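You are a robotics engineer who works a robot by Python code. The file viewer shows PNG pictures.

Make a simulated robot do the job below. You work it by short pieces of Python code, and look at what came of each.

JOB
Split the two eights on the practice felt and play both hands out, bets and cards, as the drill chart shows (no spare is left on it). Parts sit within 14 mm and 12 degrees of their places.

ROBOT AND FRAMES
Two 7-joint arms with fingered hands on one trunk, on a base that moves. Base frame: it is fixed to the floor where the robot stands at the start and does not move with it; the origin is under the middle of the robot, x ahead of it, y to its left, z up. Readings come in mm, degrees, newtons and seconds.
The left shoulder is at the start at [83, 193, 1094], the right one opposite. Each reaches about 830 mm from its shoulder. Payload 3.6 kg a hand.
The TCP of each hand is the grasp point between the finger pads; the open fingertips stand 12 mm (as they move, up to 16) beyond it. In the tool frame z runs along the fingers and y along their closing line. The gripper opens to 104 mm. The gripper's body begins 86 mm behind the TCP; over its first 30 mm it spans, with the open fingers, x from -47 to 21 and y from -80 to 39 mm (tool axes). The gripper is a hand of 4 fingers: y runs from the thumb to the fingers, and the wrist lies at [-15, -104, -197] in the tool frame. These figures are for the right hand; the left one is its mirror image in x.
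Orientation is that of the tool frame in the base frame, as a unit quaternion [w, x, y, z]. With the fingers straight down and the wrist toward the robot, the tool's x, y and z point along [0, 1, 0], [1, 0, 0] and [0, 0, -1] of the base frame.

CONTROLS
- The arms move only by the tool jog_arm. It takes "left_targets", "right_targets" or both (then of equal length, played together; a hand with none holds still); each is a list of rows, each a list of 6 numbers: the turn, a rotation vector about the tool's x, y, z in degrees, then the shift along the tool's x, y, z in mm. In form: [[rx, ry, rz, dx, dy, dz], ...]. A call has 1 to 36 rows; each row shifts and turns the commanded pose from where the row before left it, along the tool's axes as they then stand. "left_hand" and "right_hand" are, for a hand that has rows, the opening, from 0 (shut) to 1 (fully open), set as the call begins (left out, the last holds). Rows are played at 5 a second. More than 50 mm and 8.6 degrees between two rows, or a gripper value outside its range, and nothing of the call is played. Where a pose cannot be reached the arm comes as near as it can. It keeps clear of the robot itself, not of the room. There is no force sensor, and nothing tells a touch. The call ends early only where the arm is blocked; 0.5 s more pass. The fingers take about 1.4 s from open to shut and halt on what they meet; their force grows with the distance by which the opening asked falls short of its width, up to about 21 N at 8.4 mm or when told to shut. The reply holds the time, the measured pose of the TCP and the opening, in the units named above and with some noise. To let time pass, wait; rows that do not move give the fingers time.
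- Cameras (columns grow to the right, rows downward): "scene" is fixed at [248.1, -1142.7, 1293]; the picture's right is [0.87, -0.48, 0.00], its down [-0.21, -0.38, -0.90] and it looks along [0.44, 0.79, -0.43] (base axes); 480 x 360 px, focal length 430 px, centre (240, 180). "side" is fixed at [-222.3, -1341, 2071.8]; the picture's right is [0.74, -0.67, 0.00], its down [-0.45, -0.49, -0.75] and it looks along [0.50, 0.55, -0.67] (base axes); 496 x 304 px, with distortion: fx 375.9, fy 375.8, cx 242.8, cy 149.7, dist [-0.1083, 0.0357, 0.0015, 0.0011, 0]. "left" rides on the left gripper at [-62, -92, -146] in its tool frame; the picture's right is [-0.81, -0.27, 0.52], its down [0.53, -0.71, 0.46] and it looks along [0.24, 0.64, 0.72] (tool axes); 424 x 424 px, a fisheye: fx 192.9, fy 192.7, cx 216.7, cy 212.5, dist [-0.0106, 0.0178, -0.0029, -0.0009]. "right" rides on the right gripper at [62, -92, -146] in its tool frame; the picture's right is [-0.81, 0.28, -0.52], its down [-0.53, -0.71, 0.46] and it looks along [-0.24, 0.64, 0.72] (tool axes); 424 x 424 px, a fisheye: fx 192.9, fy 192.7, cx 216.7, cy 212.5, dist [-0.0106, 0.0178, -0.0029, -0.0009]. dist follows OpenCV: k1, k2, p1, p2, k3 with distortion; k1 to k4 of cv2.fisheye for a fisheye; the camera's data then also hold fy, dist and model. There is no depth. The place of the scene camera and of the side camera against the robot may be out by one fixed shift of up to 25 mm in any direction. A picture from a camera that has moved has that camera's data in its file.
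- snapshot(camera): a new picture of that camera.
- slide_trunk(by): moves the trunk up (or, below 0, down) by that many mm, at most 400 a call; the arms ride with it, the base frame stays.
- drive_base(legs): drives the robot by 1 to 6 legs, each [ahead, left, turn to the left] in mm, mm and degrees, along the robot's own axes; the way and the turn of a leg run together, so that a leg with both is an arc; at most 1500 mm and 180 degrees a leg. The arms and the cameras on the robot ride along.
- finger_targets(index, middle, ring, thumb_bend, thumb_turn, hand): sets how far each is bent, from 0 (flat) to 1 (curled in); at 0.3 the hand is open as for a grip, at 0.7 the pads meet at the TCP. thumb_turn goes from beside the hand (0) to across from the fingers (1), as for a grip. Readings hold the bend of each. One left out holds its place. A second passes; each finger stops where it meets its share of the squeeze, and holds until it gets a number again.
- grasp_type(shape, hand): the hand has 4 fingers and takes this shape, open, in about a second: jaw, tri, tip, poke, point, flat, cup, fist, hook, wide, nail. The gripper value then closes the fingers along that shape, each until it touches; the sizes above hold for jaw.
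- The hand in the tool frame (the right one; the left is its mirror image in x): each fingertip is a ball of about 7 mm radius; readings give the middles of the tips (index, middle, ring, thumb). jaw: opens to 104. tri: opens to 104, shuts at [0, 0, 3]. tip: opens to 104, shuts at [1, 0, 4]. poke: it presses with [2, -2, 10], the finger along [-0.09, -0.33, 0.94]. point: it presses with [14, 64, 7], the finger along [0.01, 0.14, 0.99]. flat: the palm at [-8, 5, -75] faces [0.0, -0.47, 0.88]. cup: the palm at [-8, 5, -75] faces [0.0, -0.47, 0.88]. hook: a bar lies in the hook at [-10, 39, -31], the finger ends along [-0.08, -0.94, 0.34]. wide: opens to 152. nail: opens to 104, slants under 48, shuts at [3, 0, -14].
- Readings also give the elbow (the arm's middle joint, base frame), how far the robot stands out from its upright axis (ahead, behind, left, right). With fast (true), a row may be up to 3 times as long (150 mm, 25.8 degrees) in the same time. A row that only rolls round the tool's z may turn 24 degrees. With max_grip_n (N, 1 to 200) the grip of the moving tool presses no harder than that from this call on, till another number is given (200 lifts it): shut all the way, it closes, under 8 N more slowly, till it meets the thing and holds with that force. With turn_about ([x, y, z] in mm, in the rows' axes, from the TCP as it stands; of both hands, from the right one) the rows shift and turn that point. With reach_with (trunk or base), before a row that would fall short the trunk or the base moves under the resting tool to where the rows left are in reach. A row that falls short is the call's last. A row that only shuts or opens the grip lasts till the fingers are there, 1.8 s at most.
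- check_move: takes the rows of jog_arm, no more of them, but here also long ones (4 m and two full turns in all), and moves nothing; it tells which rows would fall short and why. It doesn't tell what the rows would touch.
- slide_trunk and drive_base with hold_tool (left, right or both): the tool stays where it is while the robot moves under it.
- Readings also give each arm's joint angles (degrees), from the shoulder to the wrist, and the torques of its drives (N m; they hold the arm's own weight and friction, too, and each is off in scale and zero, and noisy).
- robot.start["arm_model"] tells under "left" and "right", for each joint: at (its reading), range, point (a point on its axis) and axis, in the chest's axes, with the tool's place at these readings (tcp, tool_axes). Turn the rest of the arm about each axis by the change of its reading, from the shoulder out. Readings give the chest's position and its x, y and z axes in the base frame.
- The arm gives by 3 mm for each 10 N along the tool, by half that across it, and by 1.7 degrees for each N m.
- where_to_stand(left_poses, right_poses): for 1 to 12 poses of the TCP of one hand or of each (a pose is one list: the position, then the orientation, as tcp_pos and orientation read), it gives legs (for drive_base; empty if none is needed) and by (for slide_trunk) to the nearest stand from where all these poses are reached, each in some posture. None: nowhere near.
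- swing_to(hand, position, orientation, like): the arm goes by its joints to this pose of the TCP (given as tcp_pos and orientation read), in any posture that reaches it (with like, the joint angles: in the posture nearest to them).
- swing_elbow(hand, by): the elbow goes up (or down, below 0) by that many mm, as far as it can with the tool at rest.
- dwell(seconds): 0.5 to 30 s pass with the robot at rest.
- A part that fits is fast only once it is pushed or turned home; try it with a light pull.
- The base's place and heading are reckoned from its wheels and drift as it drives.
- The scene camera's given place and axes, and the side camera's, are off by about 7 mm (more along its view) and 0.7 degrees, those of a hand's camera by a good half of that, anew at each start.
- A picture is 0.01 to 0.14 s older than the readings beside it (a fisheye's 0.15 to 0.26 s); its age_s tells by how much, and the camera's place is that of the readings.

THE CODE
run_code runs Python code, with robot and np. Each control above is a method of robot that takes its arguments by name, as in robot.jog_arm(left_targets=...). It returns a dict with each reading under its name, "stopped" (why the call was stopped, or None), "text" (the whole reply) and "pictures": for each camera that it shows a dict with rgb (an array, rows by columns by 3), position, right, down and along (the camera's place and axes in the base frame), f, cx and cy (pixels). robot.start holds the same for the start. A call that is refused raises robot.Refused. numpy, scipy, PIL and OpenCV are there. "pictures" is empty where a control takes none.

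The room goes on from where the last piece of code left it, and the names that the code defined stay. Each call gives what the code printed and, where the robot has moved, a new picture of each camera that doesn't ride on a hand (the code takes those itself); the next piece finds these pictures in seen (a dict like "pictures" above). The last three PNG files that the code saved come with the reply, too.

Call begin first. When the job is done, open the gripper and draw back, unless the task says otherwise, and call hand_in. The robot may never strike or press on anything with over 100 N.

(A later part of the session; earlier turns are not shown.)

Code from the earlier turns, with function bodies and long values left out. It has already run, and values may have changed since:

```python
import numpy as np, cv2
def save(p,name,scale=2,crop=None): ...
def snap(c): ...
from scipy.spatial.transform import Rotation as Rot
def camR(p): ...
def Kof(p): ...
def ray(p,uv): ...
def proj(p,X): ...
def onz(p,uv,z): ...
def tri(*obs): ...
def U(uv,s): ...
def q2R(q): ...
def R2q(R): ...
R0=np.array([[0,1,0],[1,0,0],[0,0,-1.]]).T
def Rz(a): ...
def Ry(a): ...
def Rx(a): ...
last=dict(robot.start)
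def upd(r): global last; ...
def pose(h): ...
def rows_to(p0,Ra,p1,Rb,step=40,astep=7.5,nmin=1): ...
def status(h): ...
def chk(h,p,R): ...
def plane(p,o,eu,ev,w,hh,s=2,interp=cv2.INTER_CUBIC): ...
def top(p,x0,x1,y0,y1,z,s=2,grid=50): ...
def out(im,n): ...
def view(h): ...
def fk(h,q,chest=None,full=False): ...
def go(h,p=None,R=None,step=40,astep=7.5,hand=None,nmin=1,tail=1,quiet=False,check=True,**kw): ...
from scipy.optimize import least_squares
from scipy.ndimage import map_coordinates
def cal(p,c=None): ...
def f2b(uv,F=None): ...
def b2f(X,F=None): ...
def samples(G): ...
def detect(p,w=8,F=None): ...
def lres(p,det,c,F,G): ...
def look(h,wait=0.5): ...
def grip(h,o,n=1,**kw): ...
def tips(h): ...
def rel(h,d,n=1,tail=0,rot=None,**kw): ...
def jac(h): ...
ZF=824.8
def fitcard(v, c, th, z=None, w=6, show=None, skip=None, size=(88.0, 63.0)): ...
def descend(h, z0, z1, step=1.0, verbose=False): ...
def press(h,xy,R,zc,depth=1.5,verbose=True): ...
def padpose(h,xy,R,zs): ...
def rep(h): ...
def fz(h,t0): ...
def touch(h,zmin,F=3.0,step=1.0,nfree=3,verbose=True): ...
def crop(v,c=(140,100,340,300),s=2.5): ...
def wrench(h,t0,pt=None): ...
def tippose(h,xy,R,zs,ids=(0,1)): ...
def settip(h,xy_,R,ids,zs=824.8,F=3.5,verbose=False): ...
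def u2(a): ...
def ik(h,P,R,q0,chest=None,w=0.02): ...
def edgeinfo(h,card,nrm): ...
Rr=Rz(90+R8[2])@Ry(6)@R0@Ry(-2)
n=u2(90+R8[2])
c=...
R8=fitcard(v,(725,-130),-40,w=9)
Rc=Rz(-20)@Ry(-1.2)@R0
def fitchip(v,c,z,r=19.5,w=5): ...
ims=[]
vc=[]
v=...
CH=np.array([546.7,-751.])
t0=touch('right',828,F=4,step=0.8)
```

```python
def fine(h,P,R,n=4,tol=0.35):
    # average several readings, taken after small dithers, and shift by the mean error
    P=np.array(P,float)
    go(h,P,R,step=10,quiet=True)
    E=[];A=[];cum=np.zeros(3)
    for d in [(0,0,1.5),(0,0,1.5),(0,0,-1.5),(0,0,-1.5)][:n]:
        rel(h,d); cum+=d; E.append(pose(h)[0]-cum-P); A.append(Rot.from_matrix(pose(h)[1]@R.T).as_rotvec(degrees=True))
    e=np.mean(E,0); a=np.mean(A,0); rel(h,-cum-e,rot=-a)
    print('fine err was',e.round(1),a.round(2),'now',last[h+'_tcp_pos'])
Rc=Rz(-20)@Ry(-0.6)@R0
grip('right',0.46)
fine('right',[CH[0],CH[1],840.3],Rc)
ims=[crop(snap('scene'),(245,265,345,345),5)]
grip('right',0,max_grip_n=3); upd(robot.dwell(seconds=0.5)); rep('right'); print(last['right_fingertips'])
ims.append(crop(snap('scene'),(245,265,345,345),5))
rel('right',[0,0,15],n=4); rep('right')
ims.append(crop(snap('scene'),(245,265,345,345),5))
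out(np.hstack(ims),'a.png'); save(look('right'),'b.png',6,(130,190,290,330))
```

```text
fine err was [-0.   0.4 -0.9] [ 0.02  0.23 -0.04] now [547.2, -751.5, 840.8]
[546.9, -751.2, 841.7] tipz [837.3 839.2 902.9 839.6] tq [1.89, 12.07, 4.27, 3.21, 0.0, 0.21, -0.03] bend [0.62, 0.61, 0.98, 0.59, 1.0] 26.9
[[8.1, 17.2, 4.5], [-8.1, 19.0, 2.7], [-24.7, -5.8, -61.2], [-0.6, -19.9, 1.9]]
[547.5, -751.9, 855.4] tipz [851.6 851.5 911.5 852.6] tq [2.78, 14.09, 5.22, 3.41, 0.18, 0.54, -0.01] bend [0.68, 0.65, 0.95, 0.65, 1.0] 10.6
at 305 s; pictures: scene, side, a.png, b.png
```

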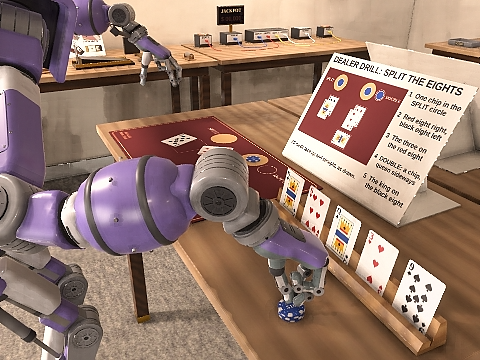

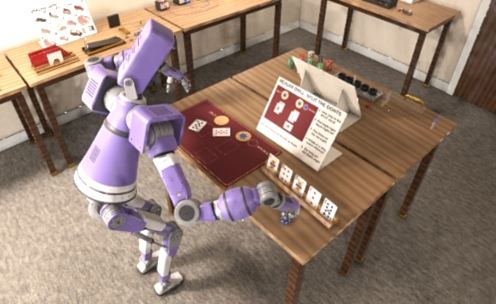

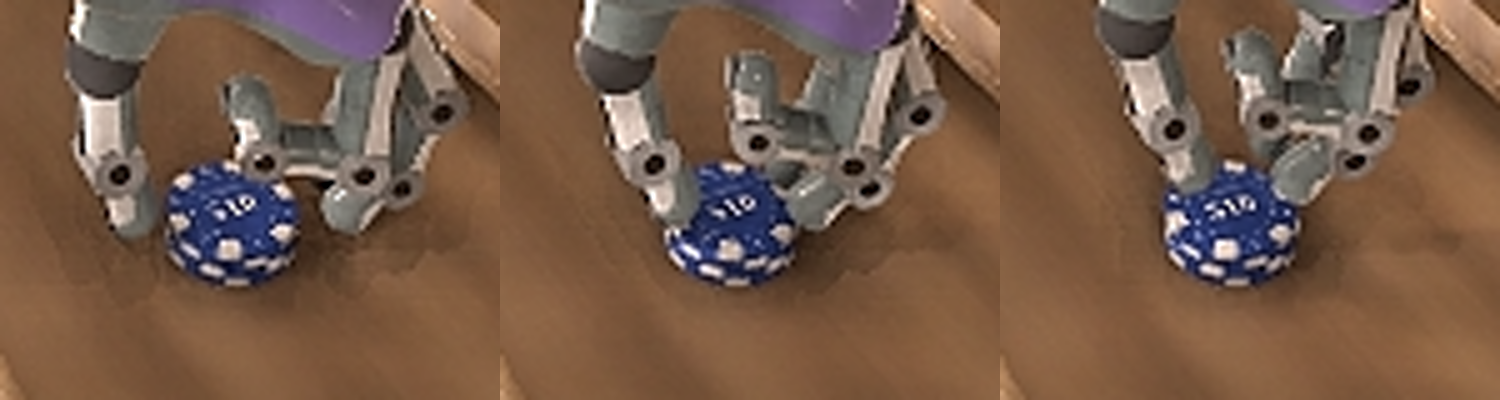

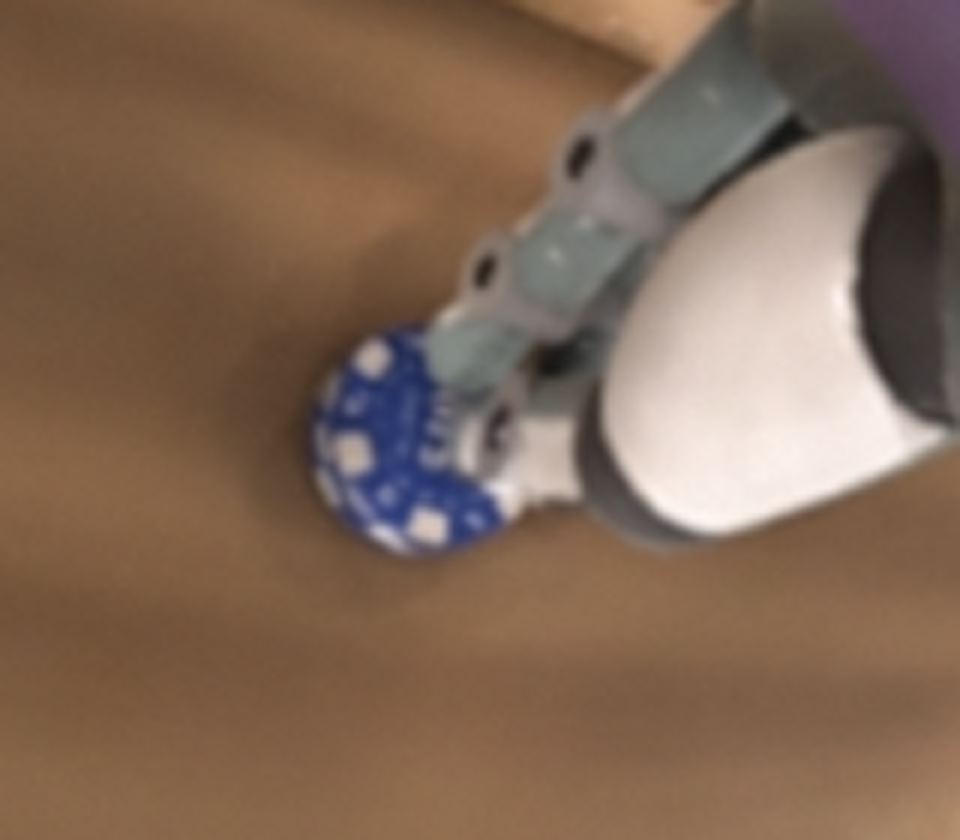

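```python
grip('right',0.46)
v=look('right'); out(top(v,516,576,-780,-720,835,10,10),'t.png')
Rc=Rz(-20)@Ry(-1.3)@R0
fine('right',[CH[0],CH[1],838.8],Rc); rep('right')
ims=[crop(snap('scene'),(245,265,345,345),5)]
grip('right',0.32,max_grip_n=2.5); upd(robot.dwell(seconds=0.5)); rep('right'); print(last['right_fingertips'])
ims.append(crop(snap('scene'),(245,265,345,345),5))
rel('right',[0,0,12],n=4); rep('right')
ims.append(crop(snap('scene'),(245,265,345,345),5))
out(np.hstack(ims),'a.png'); save(look('right'),'b.png',6,(130,190,290,330))
```

```text
fine err was [-1.4  1.1 -0.6] [ 0.06 -0.27  0.09] now [548.0, -751.9, 838.5]
[548.0, -751.9, 838.5] tipz [834.9 835.6 893.9 835.2] tq [2.7, 13.87, 4.93, 3.83, 0.19, 0.57, -0.02] bend [0.51, 0.52, 0.95, 0.53, 1.0] 46.6
[547.9, -751.9, 839.0] tipz [835.5 835.8 897.5 837.4] tq [2.33, 13.16, 4.96, 3.99, 0.17, 0.49, -0.02] bend [0.57, 0.58, 0.98, 0.55, 1.0] 35.3
[[9.1, 22.3, 4.1], [-8.5, 22.3, 3.8], [-24.9, -6.1, -58.7], [-0.1, -25.2, 1.0]]
[548.4, -751.9, 852.0] tipz [848.8 849.5 907.8 848.1] tq [2.16, 13.96, 5.06, 3.91, 0.23, 0.48, 0.05] bend [0.57, 0.57, 0.95, 0.57, 1.0] 34.5
at 314 s; pictures: scene, side, t.png, a.png, b.png
```

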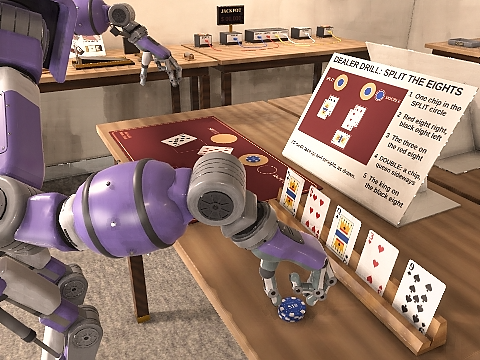

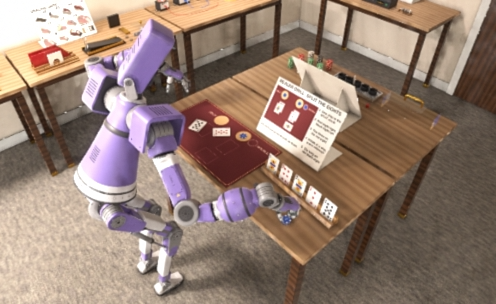

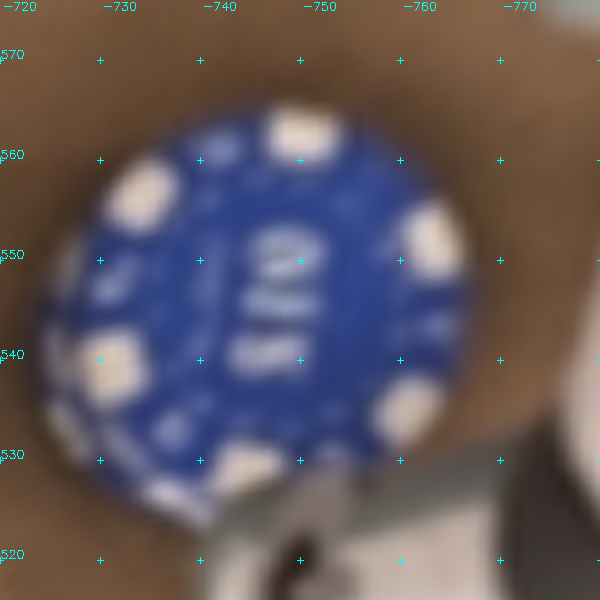

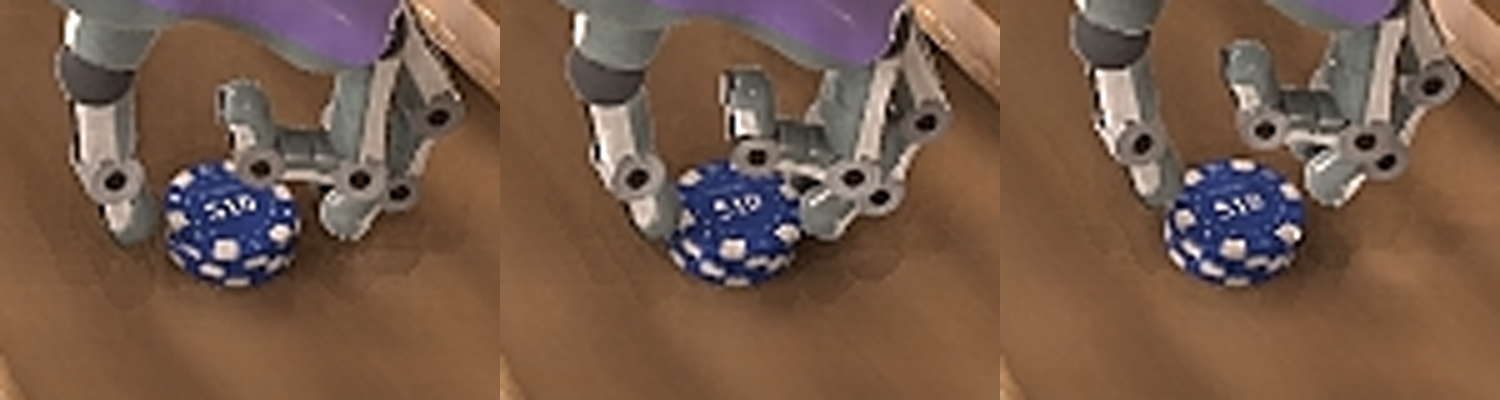

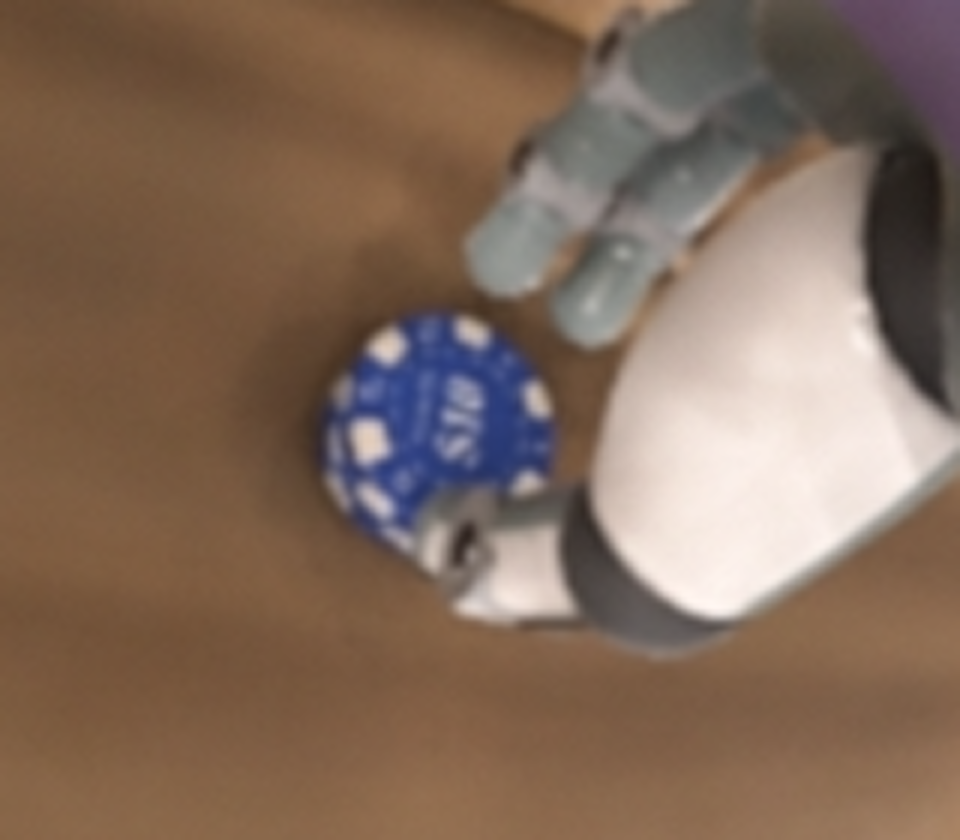

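```python
grip('right',0.46)
go('right',[535,-762,868],Rc,quiet=True)
def chipc(v,c,z):
    # centre of the top face from its six white marks
    s=10; im=plane(v,[c[0]+26,c[1]+26,z],[0,-1,0],[-1,0,0],52,52,s).astype(np.float32)
    w=im[...,1].copy(); w=np.where(im[...,2]>im[...,0]*0.8,w,60); w=cv2.GaussianBlur(w,(0,0),12)
    best=(-1,)
    for ph in range(0,60,2):
        acc=0
        for k in range(6):
            d=u2(ph+60*k)*16.6*s; acc=acc+w[int(200+d[0]):int(320+d[0]),int(200+d[1]):int(320+d[1])]
        j=np.unravel_index(np.argmax(acc),acc.shape)
        if acc[j]>best[0]: best=(acc[j],j)
    j=best[1]; return np.array([c[0]+26-(200+j[0])/s,c[1]+26-(200+j[1])/s])
cs=[]
for d in ([0,0,0],[-3,-3,-3],[3,0,0]):
    rel('right',d); v=look('right'); cs.append(chipc(v,CH,835.3))
print(np.round(cs,1)); CH=np.mean(cs,0)
out(top(v,516,576,-780,-720,835,10,10),'t.png')
Rc=Rz(-20)@Ry(-1.6)@R0
go('right',[CH[0],CH[1],852],Rc,quiet=True)
fine('right',[CH[0],CH[1],837.3],Rc); rep('right')
ims=[crop(snap('scene'),(245,265,345,345),5)]
grip('right',0.28,max_grip_n=2.5); rep('right'); print(last['right_fingertips'])
ims.append(crop(snap('scene'),(245,265,345,345),5))
rel('right',[0,0,12],n=3); rep('right');print(last['right_fingertips'])
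ims.append(crop(snap('scene'),(245,265,345,345),5))
out(np.hstack(ims),'a.png'); save(look('right',0),'b.png',6,(130,190,290,330))
```

```text
[[ 547.4 -750. ]
 [ 546.9 -750.5]
 [ 548.8 -749. ]]
fine err was [-0.9  3.2  0.1] [ 0.11 -0.06  0.05] now [548.0, -750.0, 837.5]
[548.0, -750.0, 837.5] tipz [835.  834.2 893.2 835. ] tq [2.81, 13.82, 4.55, 4.31, 0.08, 0.52, 0.08] bend [0.52, 0.52, 0.95, 0.53, 1.0] 46.9
[548.0, -750.0, 837.9] tipz [834.3 835.3 893.9 833.9] tq [2.34, 13.36, 5.01, 4.01, 0.21, 0.58, 0.0] bend [0.56, 0.56, 0.96, 0.56, 1.0] 36.6
[[9.3, 25.7, 4.3], [-8.7, 25.6, 3.3], [-24.8, -6.9, -56.3], [0.3, -24.4, 3.3]]
[548.3, -750.2, 849.8] tipz [846.  847.2 909.6 847.2] tq [2.98, 14.01, 4.89, 3.83, 0.23, 0.48, 0.06] bend [0.58, 0.57, 0.98, 0.57, 1.0] 32.9
[[8.8, 22.7, 4.5], [-8.6, 24.1, 3.3], [-25.0, -6.2, -60.1], [-0.4, -21.9, 2.0]]
at 324 s; pictures: scene, side, t.png, a.png, b.png
```

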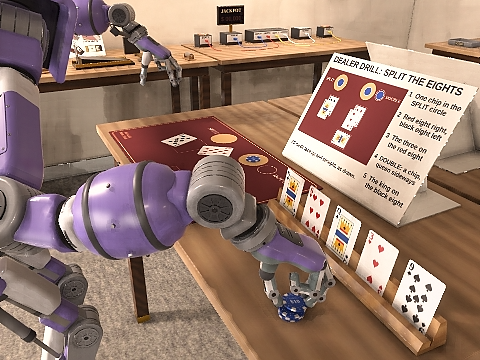

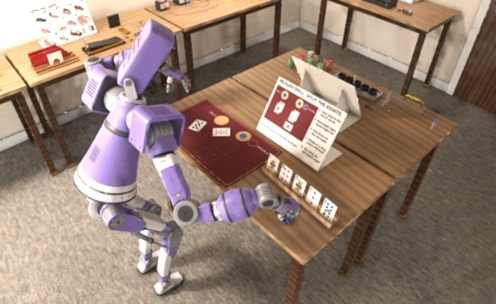

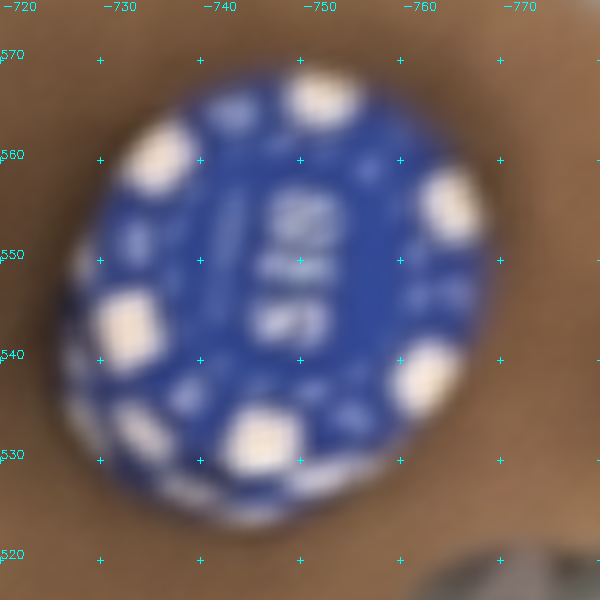

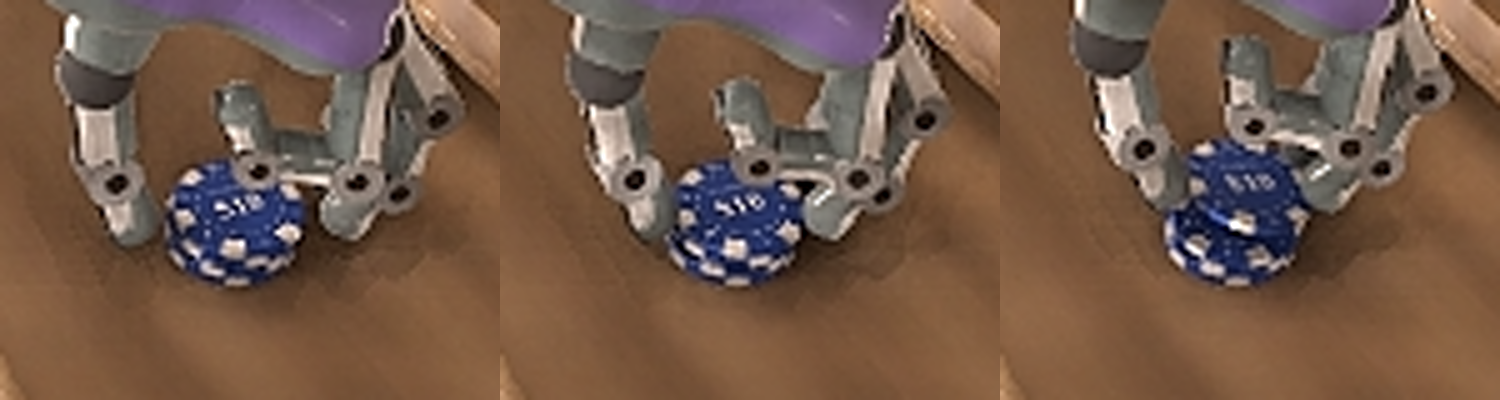

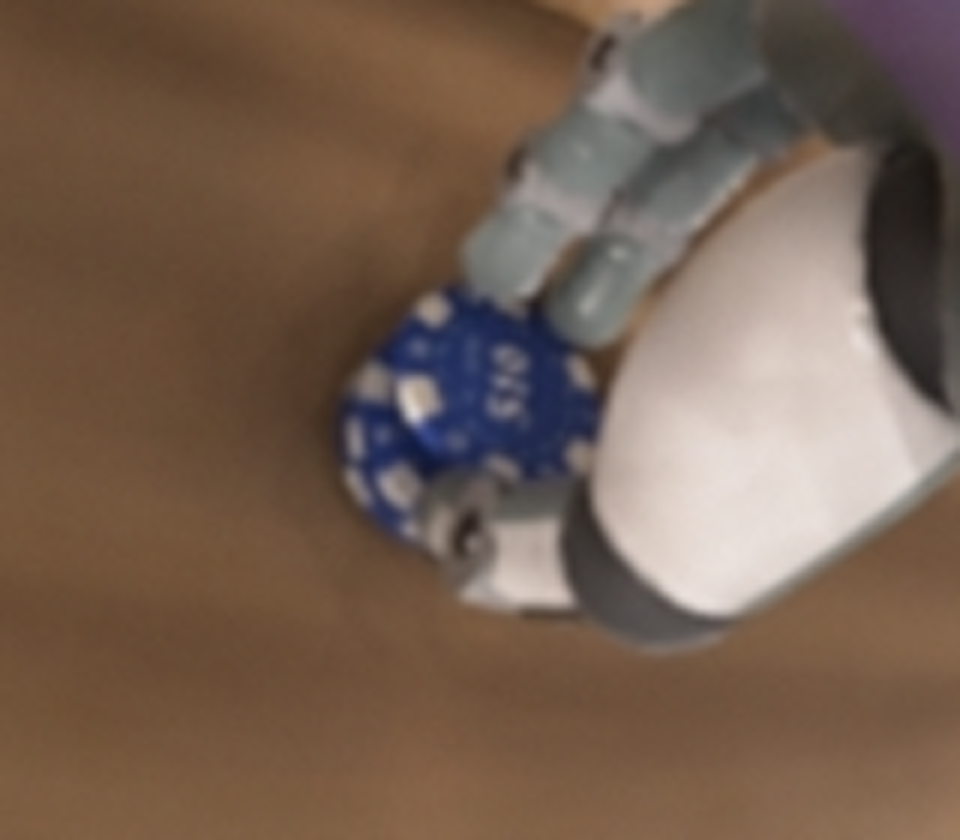

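```python
ims=[]
for i in range(2):
    upd(robot.dwell(seconds=1)); print(last['right_opening'],last['right_fingertips']); ims.append(crop(snap('scene'),(260,275,330,335),7))
rel('right',[0,0,-10],n=4); print(last['right_opening'],last['right_fingertips']); ims.append(crop(snap('scene'),(260,275,330,335),7))
grip('right',0.46); ims.append(crop(snap('scene'),(260,275,330,335),7))
out(np.vstack([np.hstack(ims[:2]),np.hstack(ims[2:])]),'a.png')
```

```text
32.9 [[8.8, 22.7, 4.5], [-8.6, 24.1, 3.3], [-25.0, -6.2, -60.1], [-0.4, -21.9, 2.0]]
32.9 [[8.8, 22.7, 4.5], [-8.6, 24.1, 3.3], [-25.0, -6.2, -60.1], [-0.4, -21.9, 2.0]]
33.2 [[8.8, 22.7, 4.5], [-8.6, 24.1, 3.3], [-25.0, -6.2, -60.1], [-0.4, -21.9, 2.0]]
at 329 s; pictures: scene, side, a.png
```

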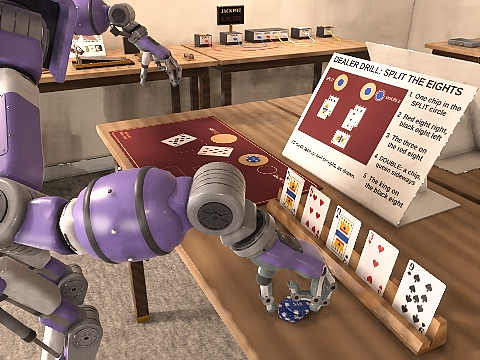

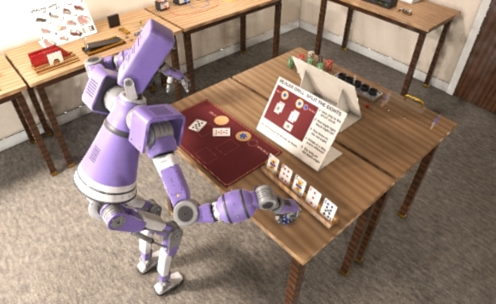

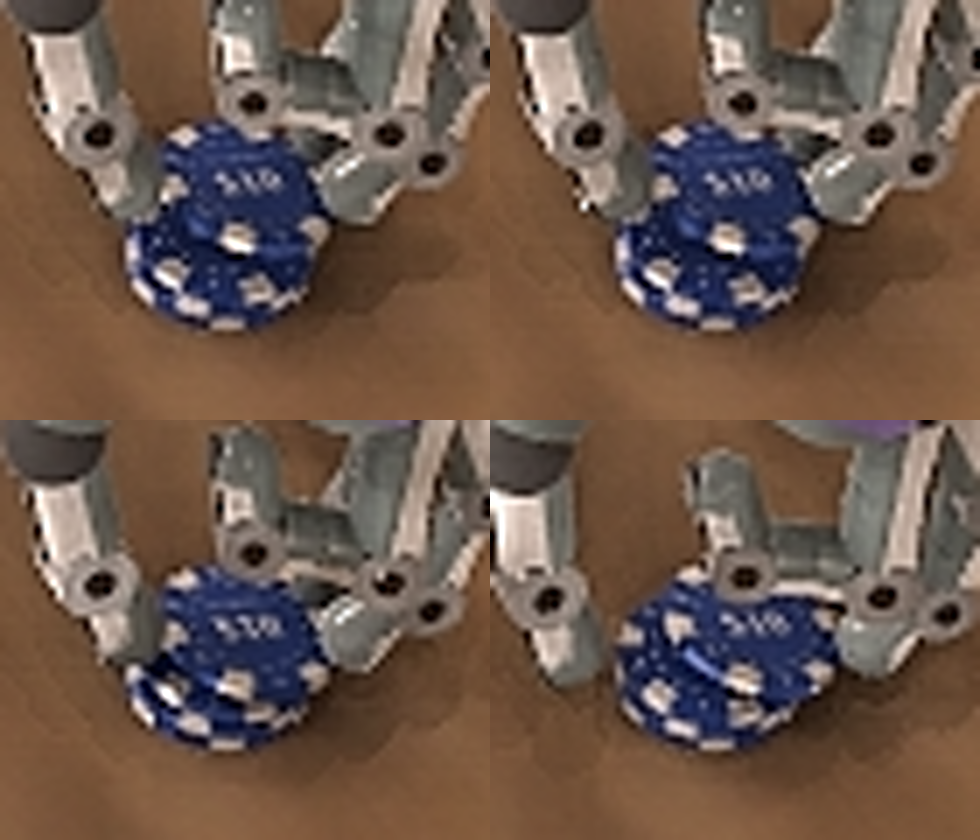

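```python
print(last['right_fingertips'],last['right_tcp_pos'])
v=look('right'); save(v,'b.png',8,(150,200,270,320))
save(snap('scene'),'a.png',14,(260,275,330,335))
```

```text
[[8.9, 30.2, 3.8], [-8.8, 30.7, 3.4], [-25.0, -7.2, -56.3], [0.1, -31.2, 2.7]] [547.7, -749.8, 838.6]
at 329 s; pictures: scene, side, b.png, a.png
```

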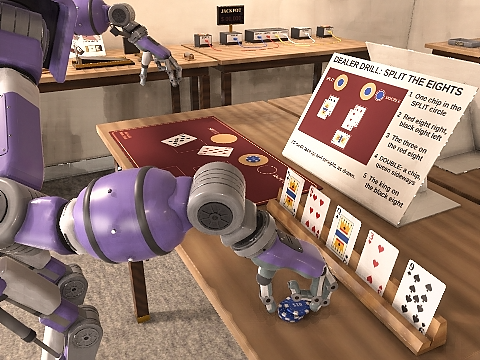

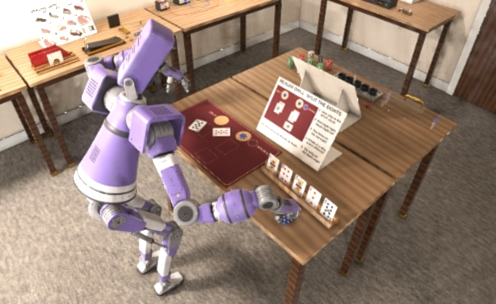

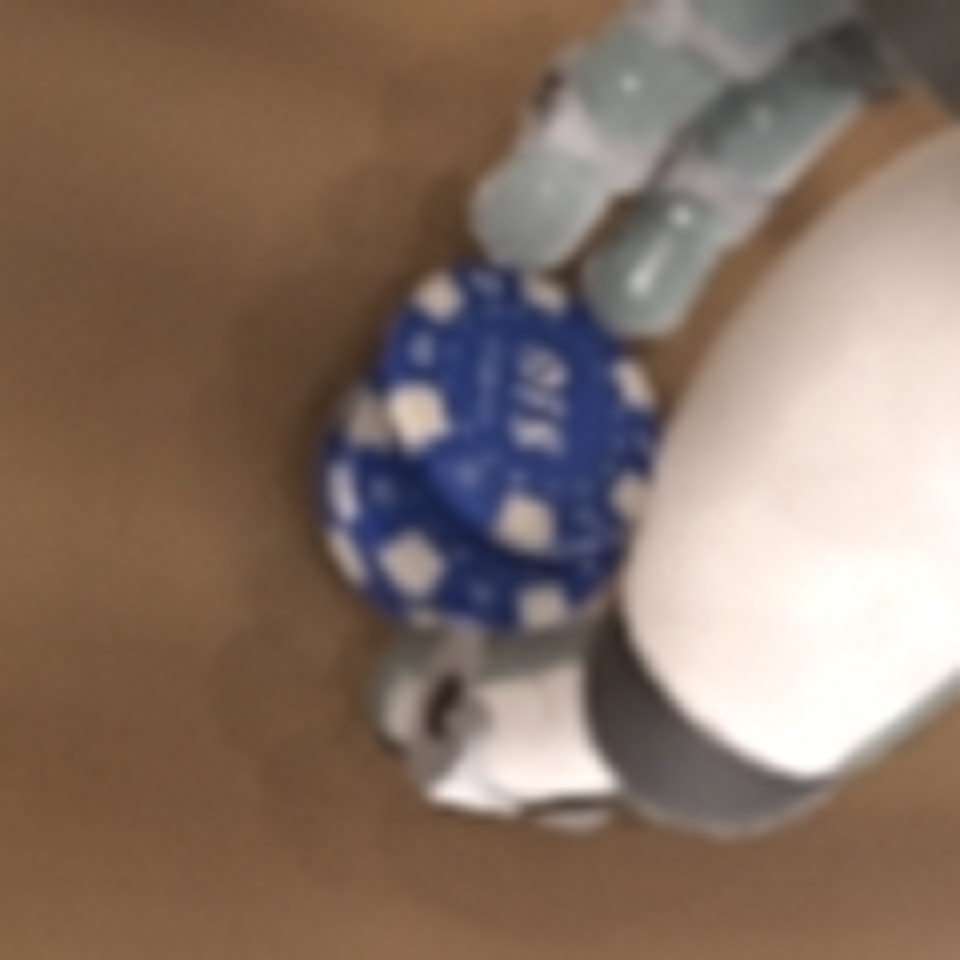

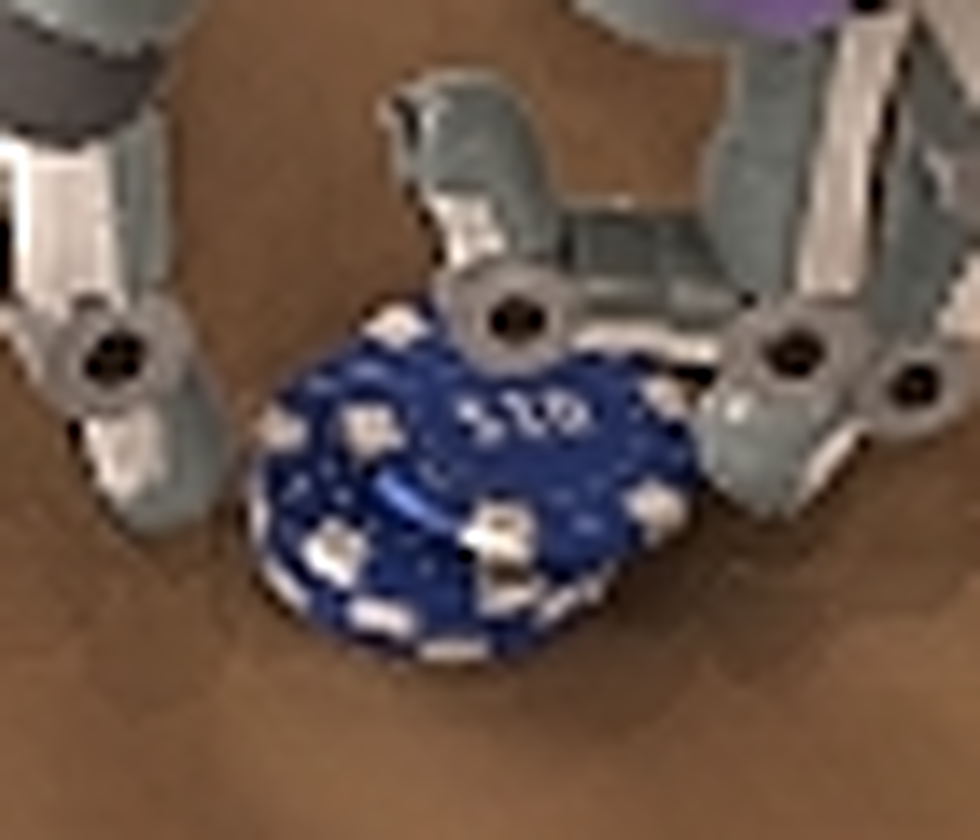

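```python
rel('right',[0,0,6],n=6); a=crop(snap('scene'),(260,275,330,335),7)
rel('right',[0,0,14],n=4); b=crop(snap('scene'),(260,275,330,335),7)
go('right',[540,-765,868],Rc,quiet=True)
v=look('right'); out(np.hstack([a,b]),'a.png'); out(top(v,516,586,-785,-715,835.3,10,10),'t.png')
```

```text
at 333 s; pictures: scene, side, a.png, t.png
```

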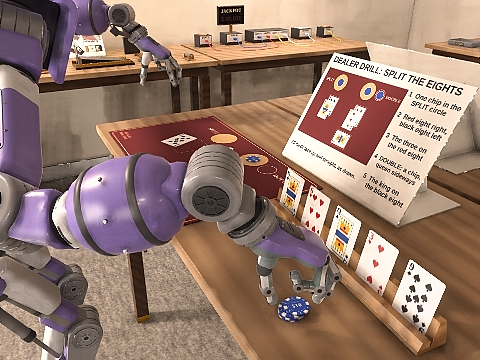

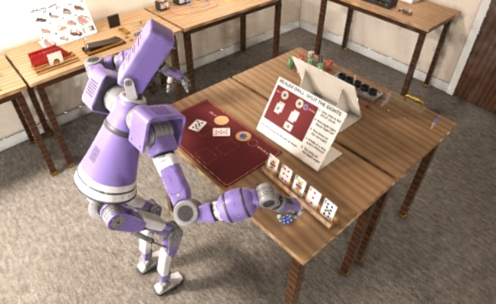

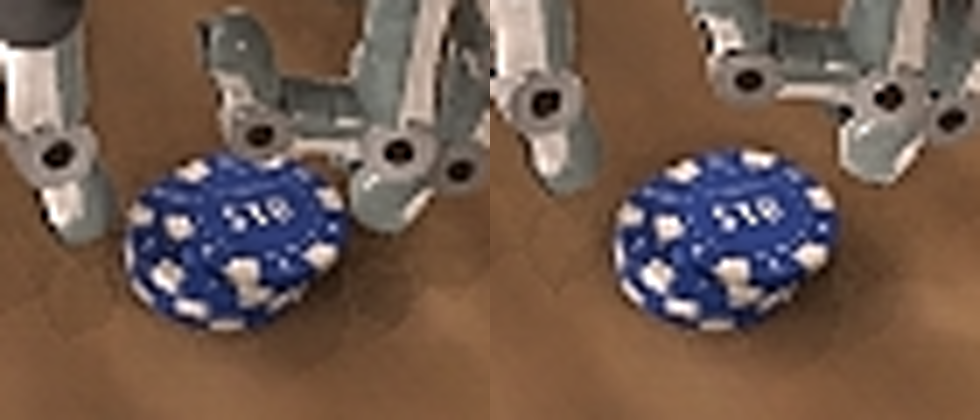

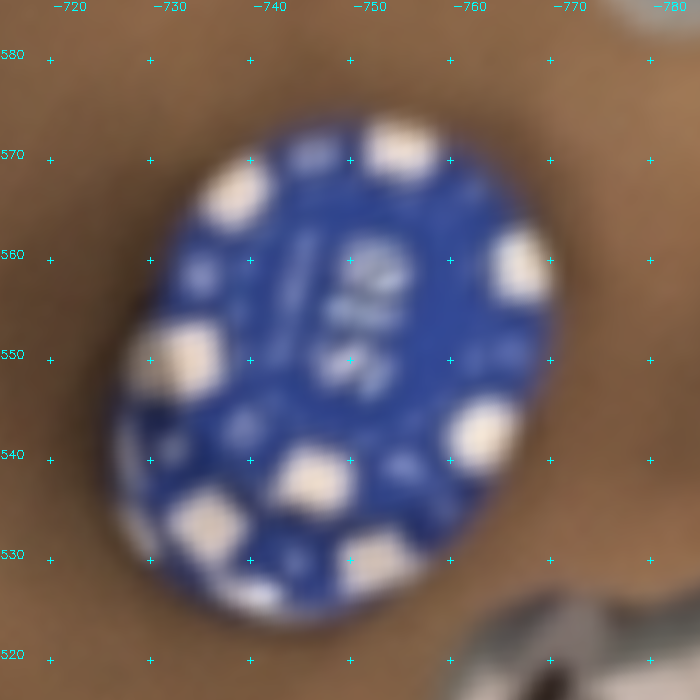

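```python
C1=chipc(v,(554.7,-751),835.3); print(C1)
go('right',[545,-760,900],Rc,quiet=True)
upd(robot.grasp_type(shape='tip',hand='right')); grip('right',0.47); print(last['right_fingertips'])
Rc=Rz(-102)@Ry(-0.3)@R0
go('right',[550,-752,900],Rc)
go('right',[545,-752,868],Rc)
cs=[]
for d in ([0,0,0],[-3,-3,-3],[3,0,0]):
    rel('right',d); v=look('right'); cs.append(chipc(v,C1,835.3))
print(np.round(cs,1)); out(top(v,516,586,-785,-715,835.3,10,10),'t.png')
```

```text
[ 554.4 -750.8]
[[0.2, 30.8, 4.0], [-8.3, -4.1, -48.2], [-25.1, -7.3, -55.0], [-0.8, -31.8, 2.9]]
right at [ 551.3 -753.5  902. ] err [ 1.3 -1.5  2. ] [-0.16 -0.01 -0.06] open 48.7 q [31.6, 46.6, 26.9, 96.6, 3.5, -110.5, 69.9] elb [309.5, -560.5, 981.0]
right at [ 543.7 -751.8  867.2] err [-1.3  0.2 -0.8] [0.08 0.08 0.07] open 48.7 q [28.1, 43.6, 27.8, 96.0, 2.4, -106.4, 71.0] elb [295.8, -548.6, 968.6]
[[ 555.  -751.8]
 [ 555.9 -751.1]
 [ 554.3 -751.5]]
at 343 s; pictures: scene, side, t.png
```

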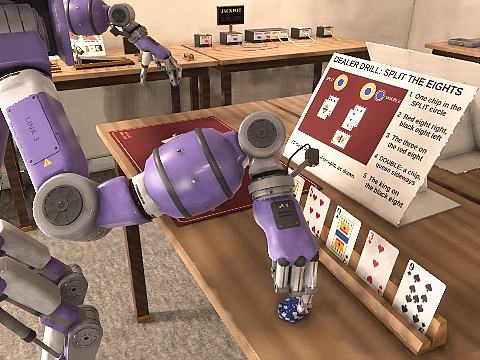

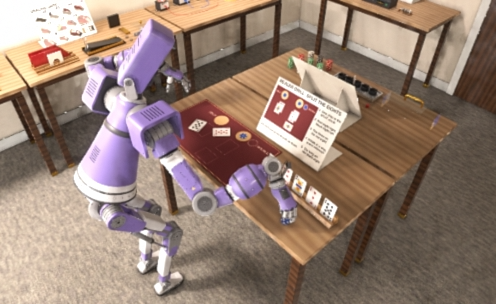

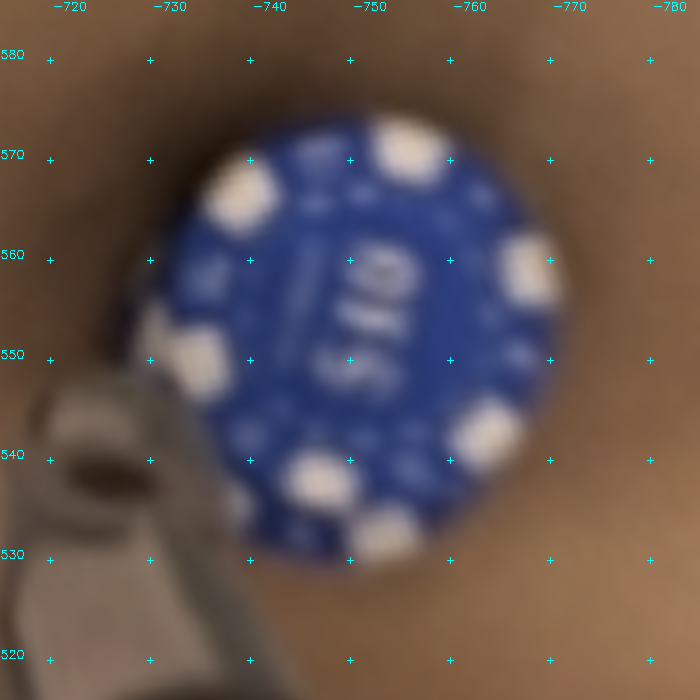

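```python
C1=np.array([555.3,-751.3])
go('right',[C1[0],C1[1],852],Rc,quiet=True)
fine('right',[C1[0],C1[1],837.0],Rc); rep('right')
ims=[crop(snap('scene'),(260,275,330,335),7)]
grip('right',0.28,max_grip_n=2); rep('right'); print(last['right_fingertips'])
ims.append(crop(snap('scene'),(260,275,330,335),7))
rel('right',[0,0,14],n=4); rep('right');print(last['right_fingertips'])
ims.append(crop(snap('scene'),(260,275,330,335),7))
out(np.hstack(ims),'a.png'); save(look('right',0),'b.png',8,(150,200,270,320))
```

```text
fine err was [-0.8 -0.3 -0.9] [ 0.07 -0.04  0.07] now [555.4, -751.9, 837.1]
[555.4, -751.9, 837.1] tipz [833.2 885.3 892.1 833.3] tq [6.92, 13.13, 3.72, 4.03, -0.65, 0.17, -0.02] bend [0.51, 0.93, 0.95, 0.51, 1.0] 48.7
[555.5, -752.0, 837.2] tipz [834.2 886.7 895.6 833.7] tq [6.65, 12.31, 3.93, 4.4, -0.65, 0.19, 0.03] bend [0.56, 0.95, 0.97, 0.55, 1.0] 36.9
[[-0.6, 23.9, 3.1], [-9.3, -4.3, -49.5], [-25.1, -7.1, -58.4], [0.1, -26.4, 3.4]]
[555.6, -751.7, 851.0] tipz [847.2 900.6 909.4 848.4] tq [6.78, 13.13, 3.7, 3.96, -0.62, 0.14, -0.01] bend [0.59, 0.95, 0.97, 0.58, 1.0] 30.8
[[0.4, 21.1, 3.9], [-8.2, -3.4, -49.6], [-25.1, -7.1, -58.4], [1.0, -22.1, 2.5]]
at 350 s; pictures: scene, side, a.png, b.png
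```

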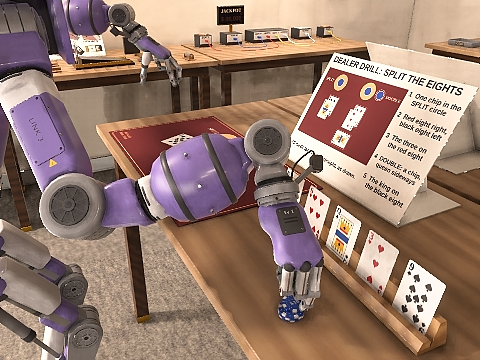

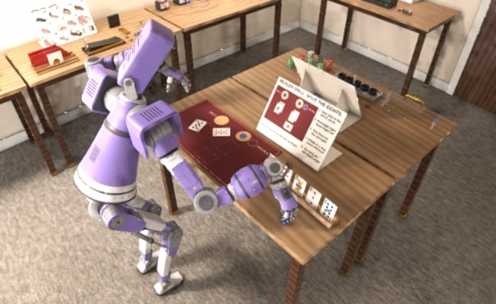

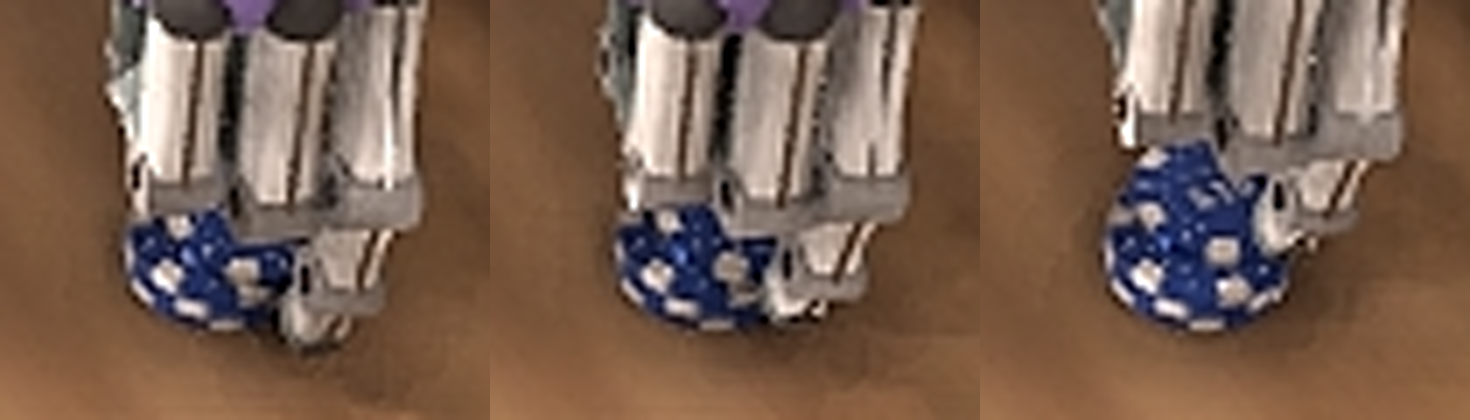

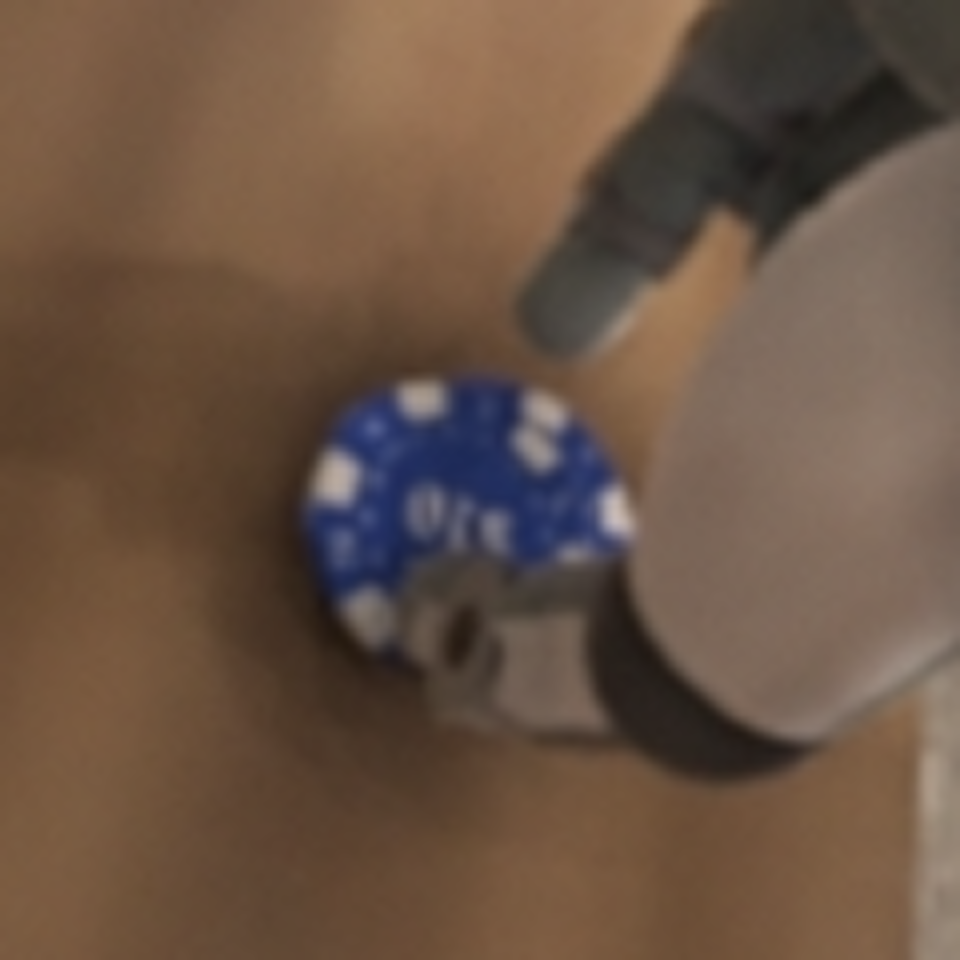

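```python
grip('right',0.47)
v=look('right'); print(chipc(v,C1,835.3))
fine('right',[C1[0]+.5,C1[1],835.0],Rc); rep('right')
ims=[crop(snap('scene'),(260,275,330,335),7)]
grip('right',0.28,max_grip_n=4); rep('right'); print(last['right_fingertips'])
ims.append(crop(snap('scene'),(260,275,330,335),7)); b=crop(look('right',0),(150,200,270,320),6)
rel('right',[0,0,10],n=4); rep('right');print(last['right_fingertips'])
ims.append(crop(snap('scene'),(260,275,330,335),7))
out(np.hstack(ims),'a.png'); out(np.hstack([b,crop(look('right',0),(150,200,270,320),6)]),'b.png')
```

```text
[ 556.6 -745.3]
fine err was [-0.6  1.3  0.6] [-0.25  0.28 -0.29] now [555.8, -751.0, 835.4]
[555.8, -751.0, 835.4] tipz [830.7 882.2 889.8 832.5] tq [7.01, 13.08, 3.99, 4.1, -0.53, 0.2, -0.02] bend [0.51, 0.93, 0.95, 0.53, 1.0] 47.6
[555.8, -751.0, 835.5] tipz [831.7 886.2 893.2 832.3] tq [6.71, 12.72, 3.68, 4.19, -0.59, 0.15, 0.02] bend [0.57, 0.95, 0.97, 0.54, 1.0] 37.3
[[-0.2, 22.9, 3.8], [-8.5, -4.5, -50.7], [-25.0, -7.8, -57.8], [-0.1, -26.4, 3.2]]
[557.6, -752.9, 844.1] tipz [840.3 897.4 904.4 840.9] tq [6.17, 12.41, 3.84, 4.73, -0.66, 0.07, 0.04] bend [0.57, 0.97, 0.98, 0.56, 1.0] 35.8
[[-0.2, 22.9, 3.8], [-8.3, -3.9, -53.3], [-24.8, -5.8, -60.4], [-0.1, -26.4, 3.2]]
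at 357 s; pictures: scene, side, a.png, b.png
```

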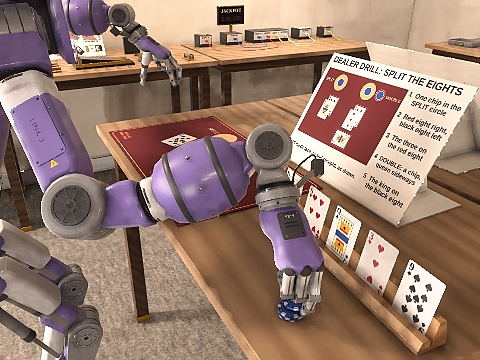

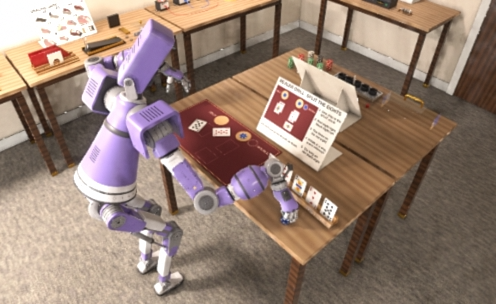

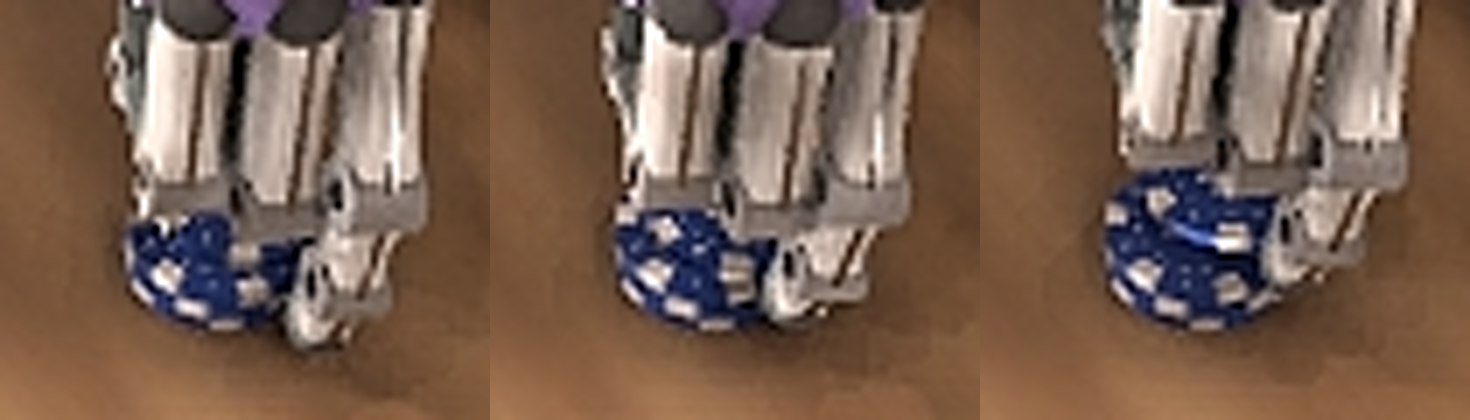

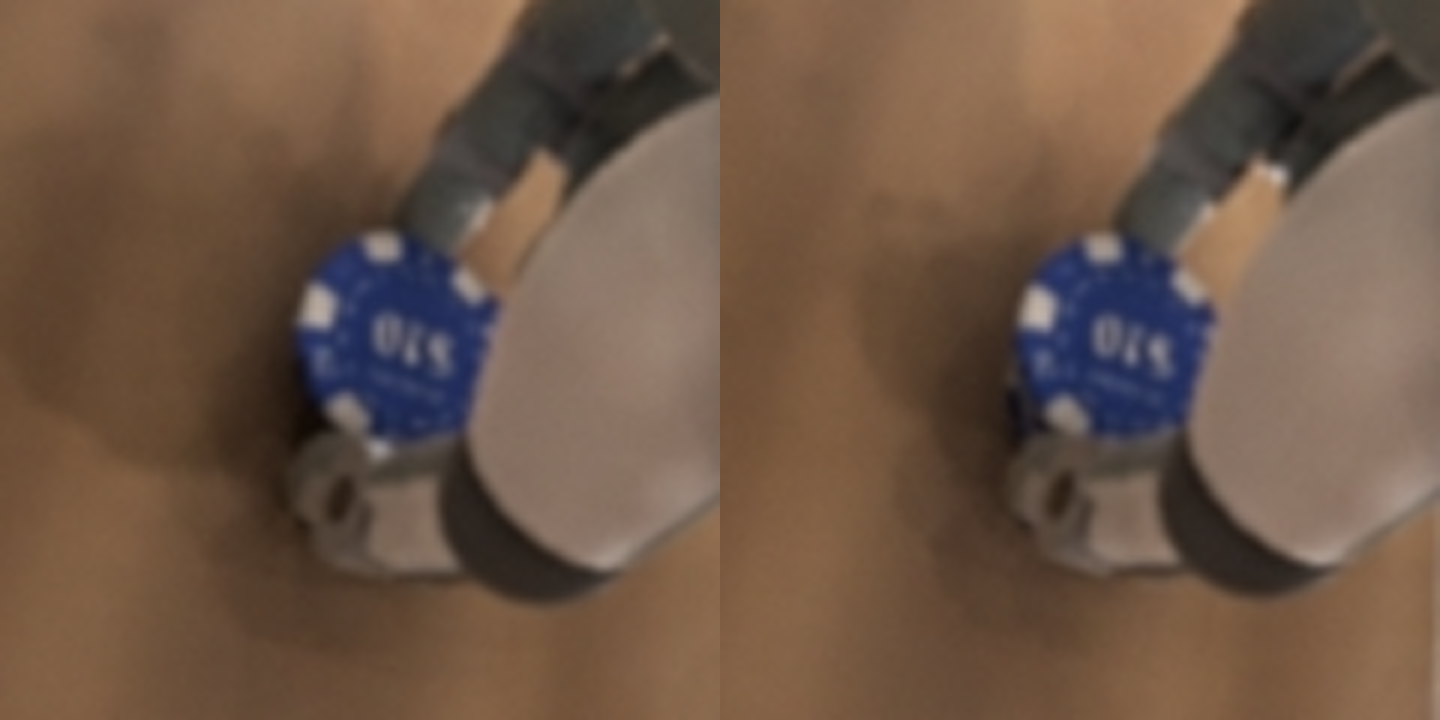

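```python
rel('right',[0,0,30],n=4); a=crop(snap('scene'),(255,245,335,335),7); print(last['right_opening'])
go('right',[540,-720,950],Rz(-60)@R0,step=15,astep=5); print(last['right_opening'])
b=crop(snap('scene'),(255,245,335,335),7); out(np.hstack([a,b]),'a.png')
out(crop(look('right',0),(150,200,270,320),6),'b.png')
```

```text
36.5
right at [ 538.5 -719.5  951. ] err [-1.5  0.5  1. ] [-0.22 -0.06  0.02] open 34.6 q [15.3, 46.5, 46.5, 113.8, 26.7, -100.0, 36.1] elb [246.2, -562.6, 983.5]
34.6
at 360 s; pictures: scene, side, a.png, b.png
```

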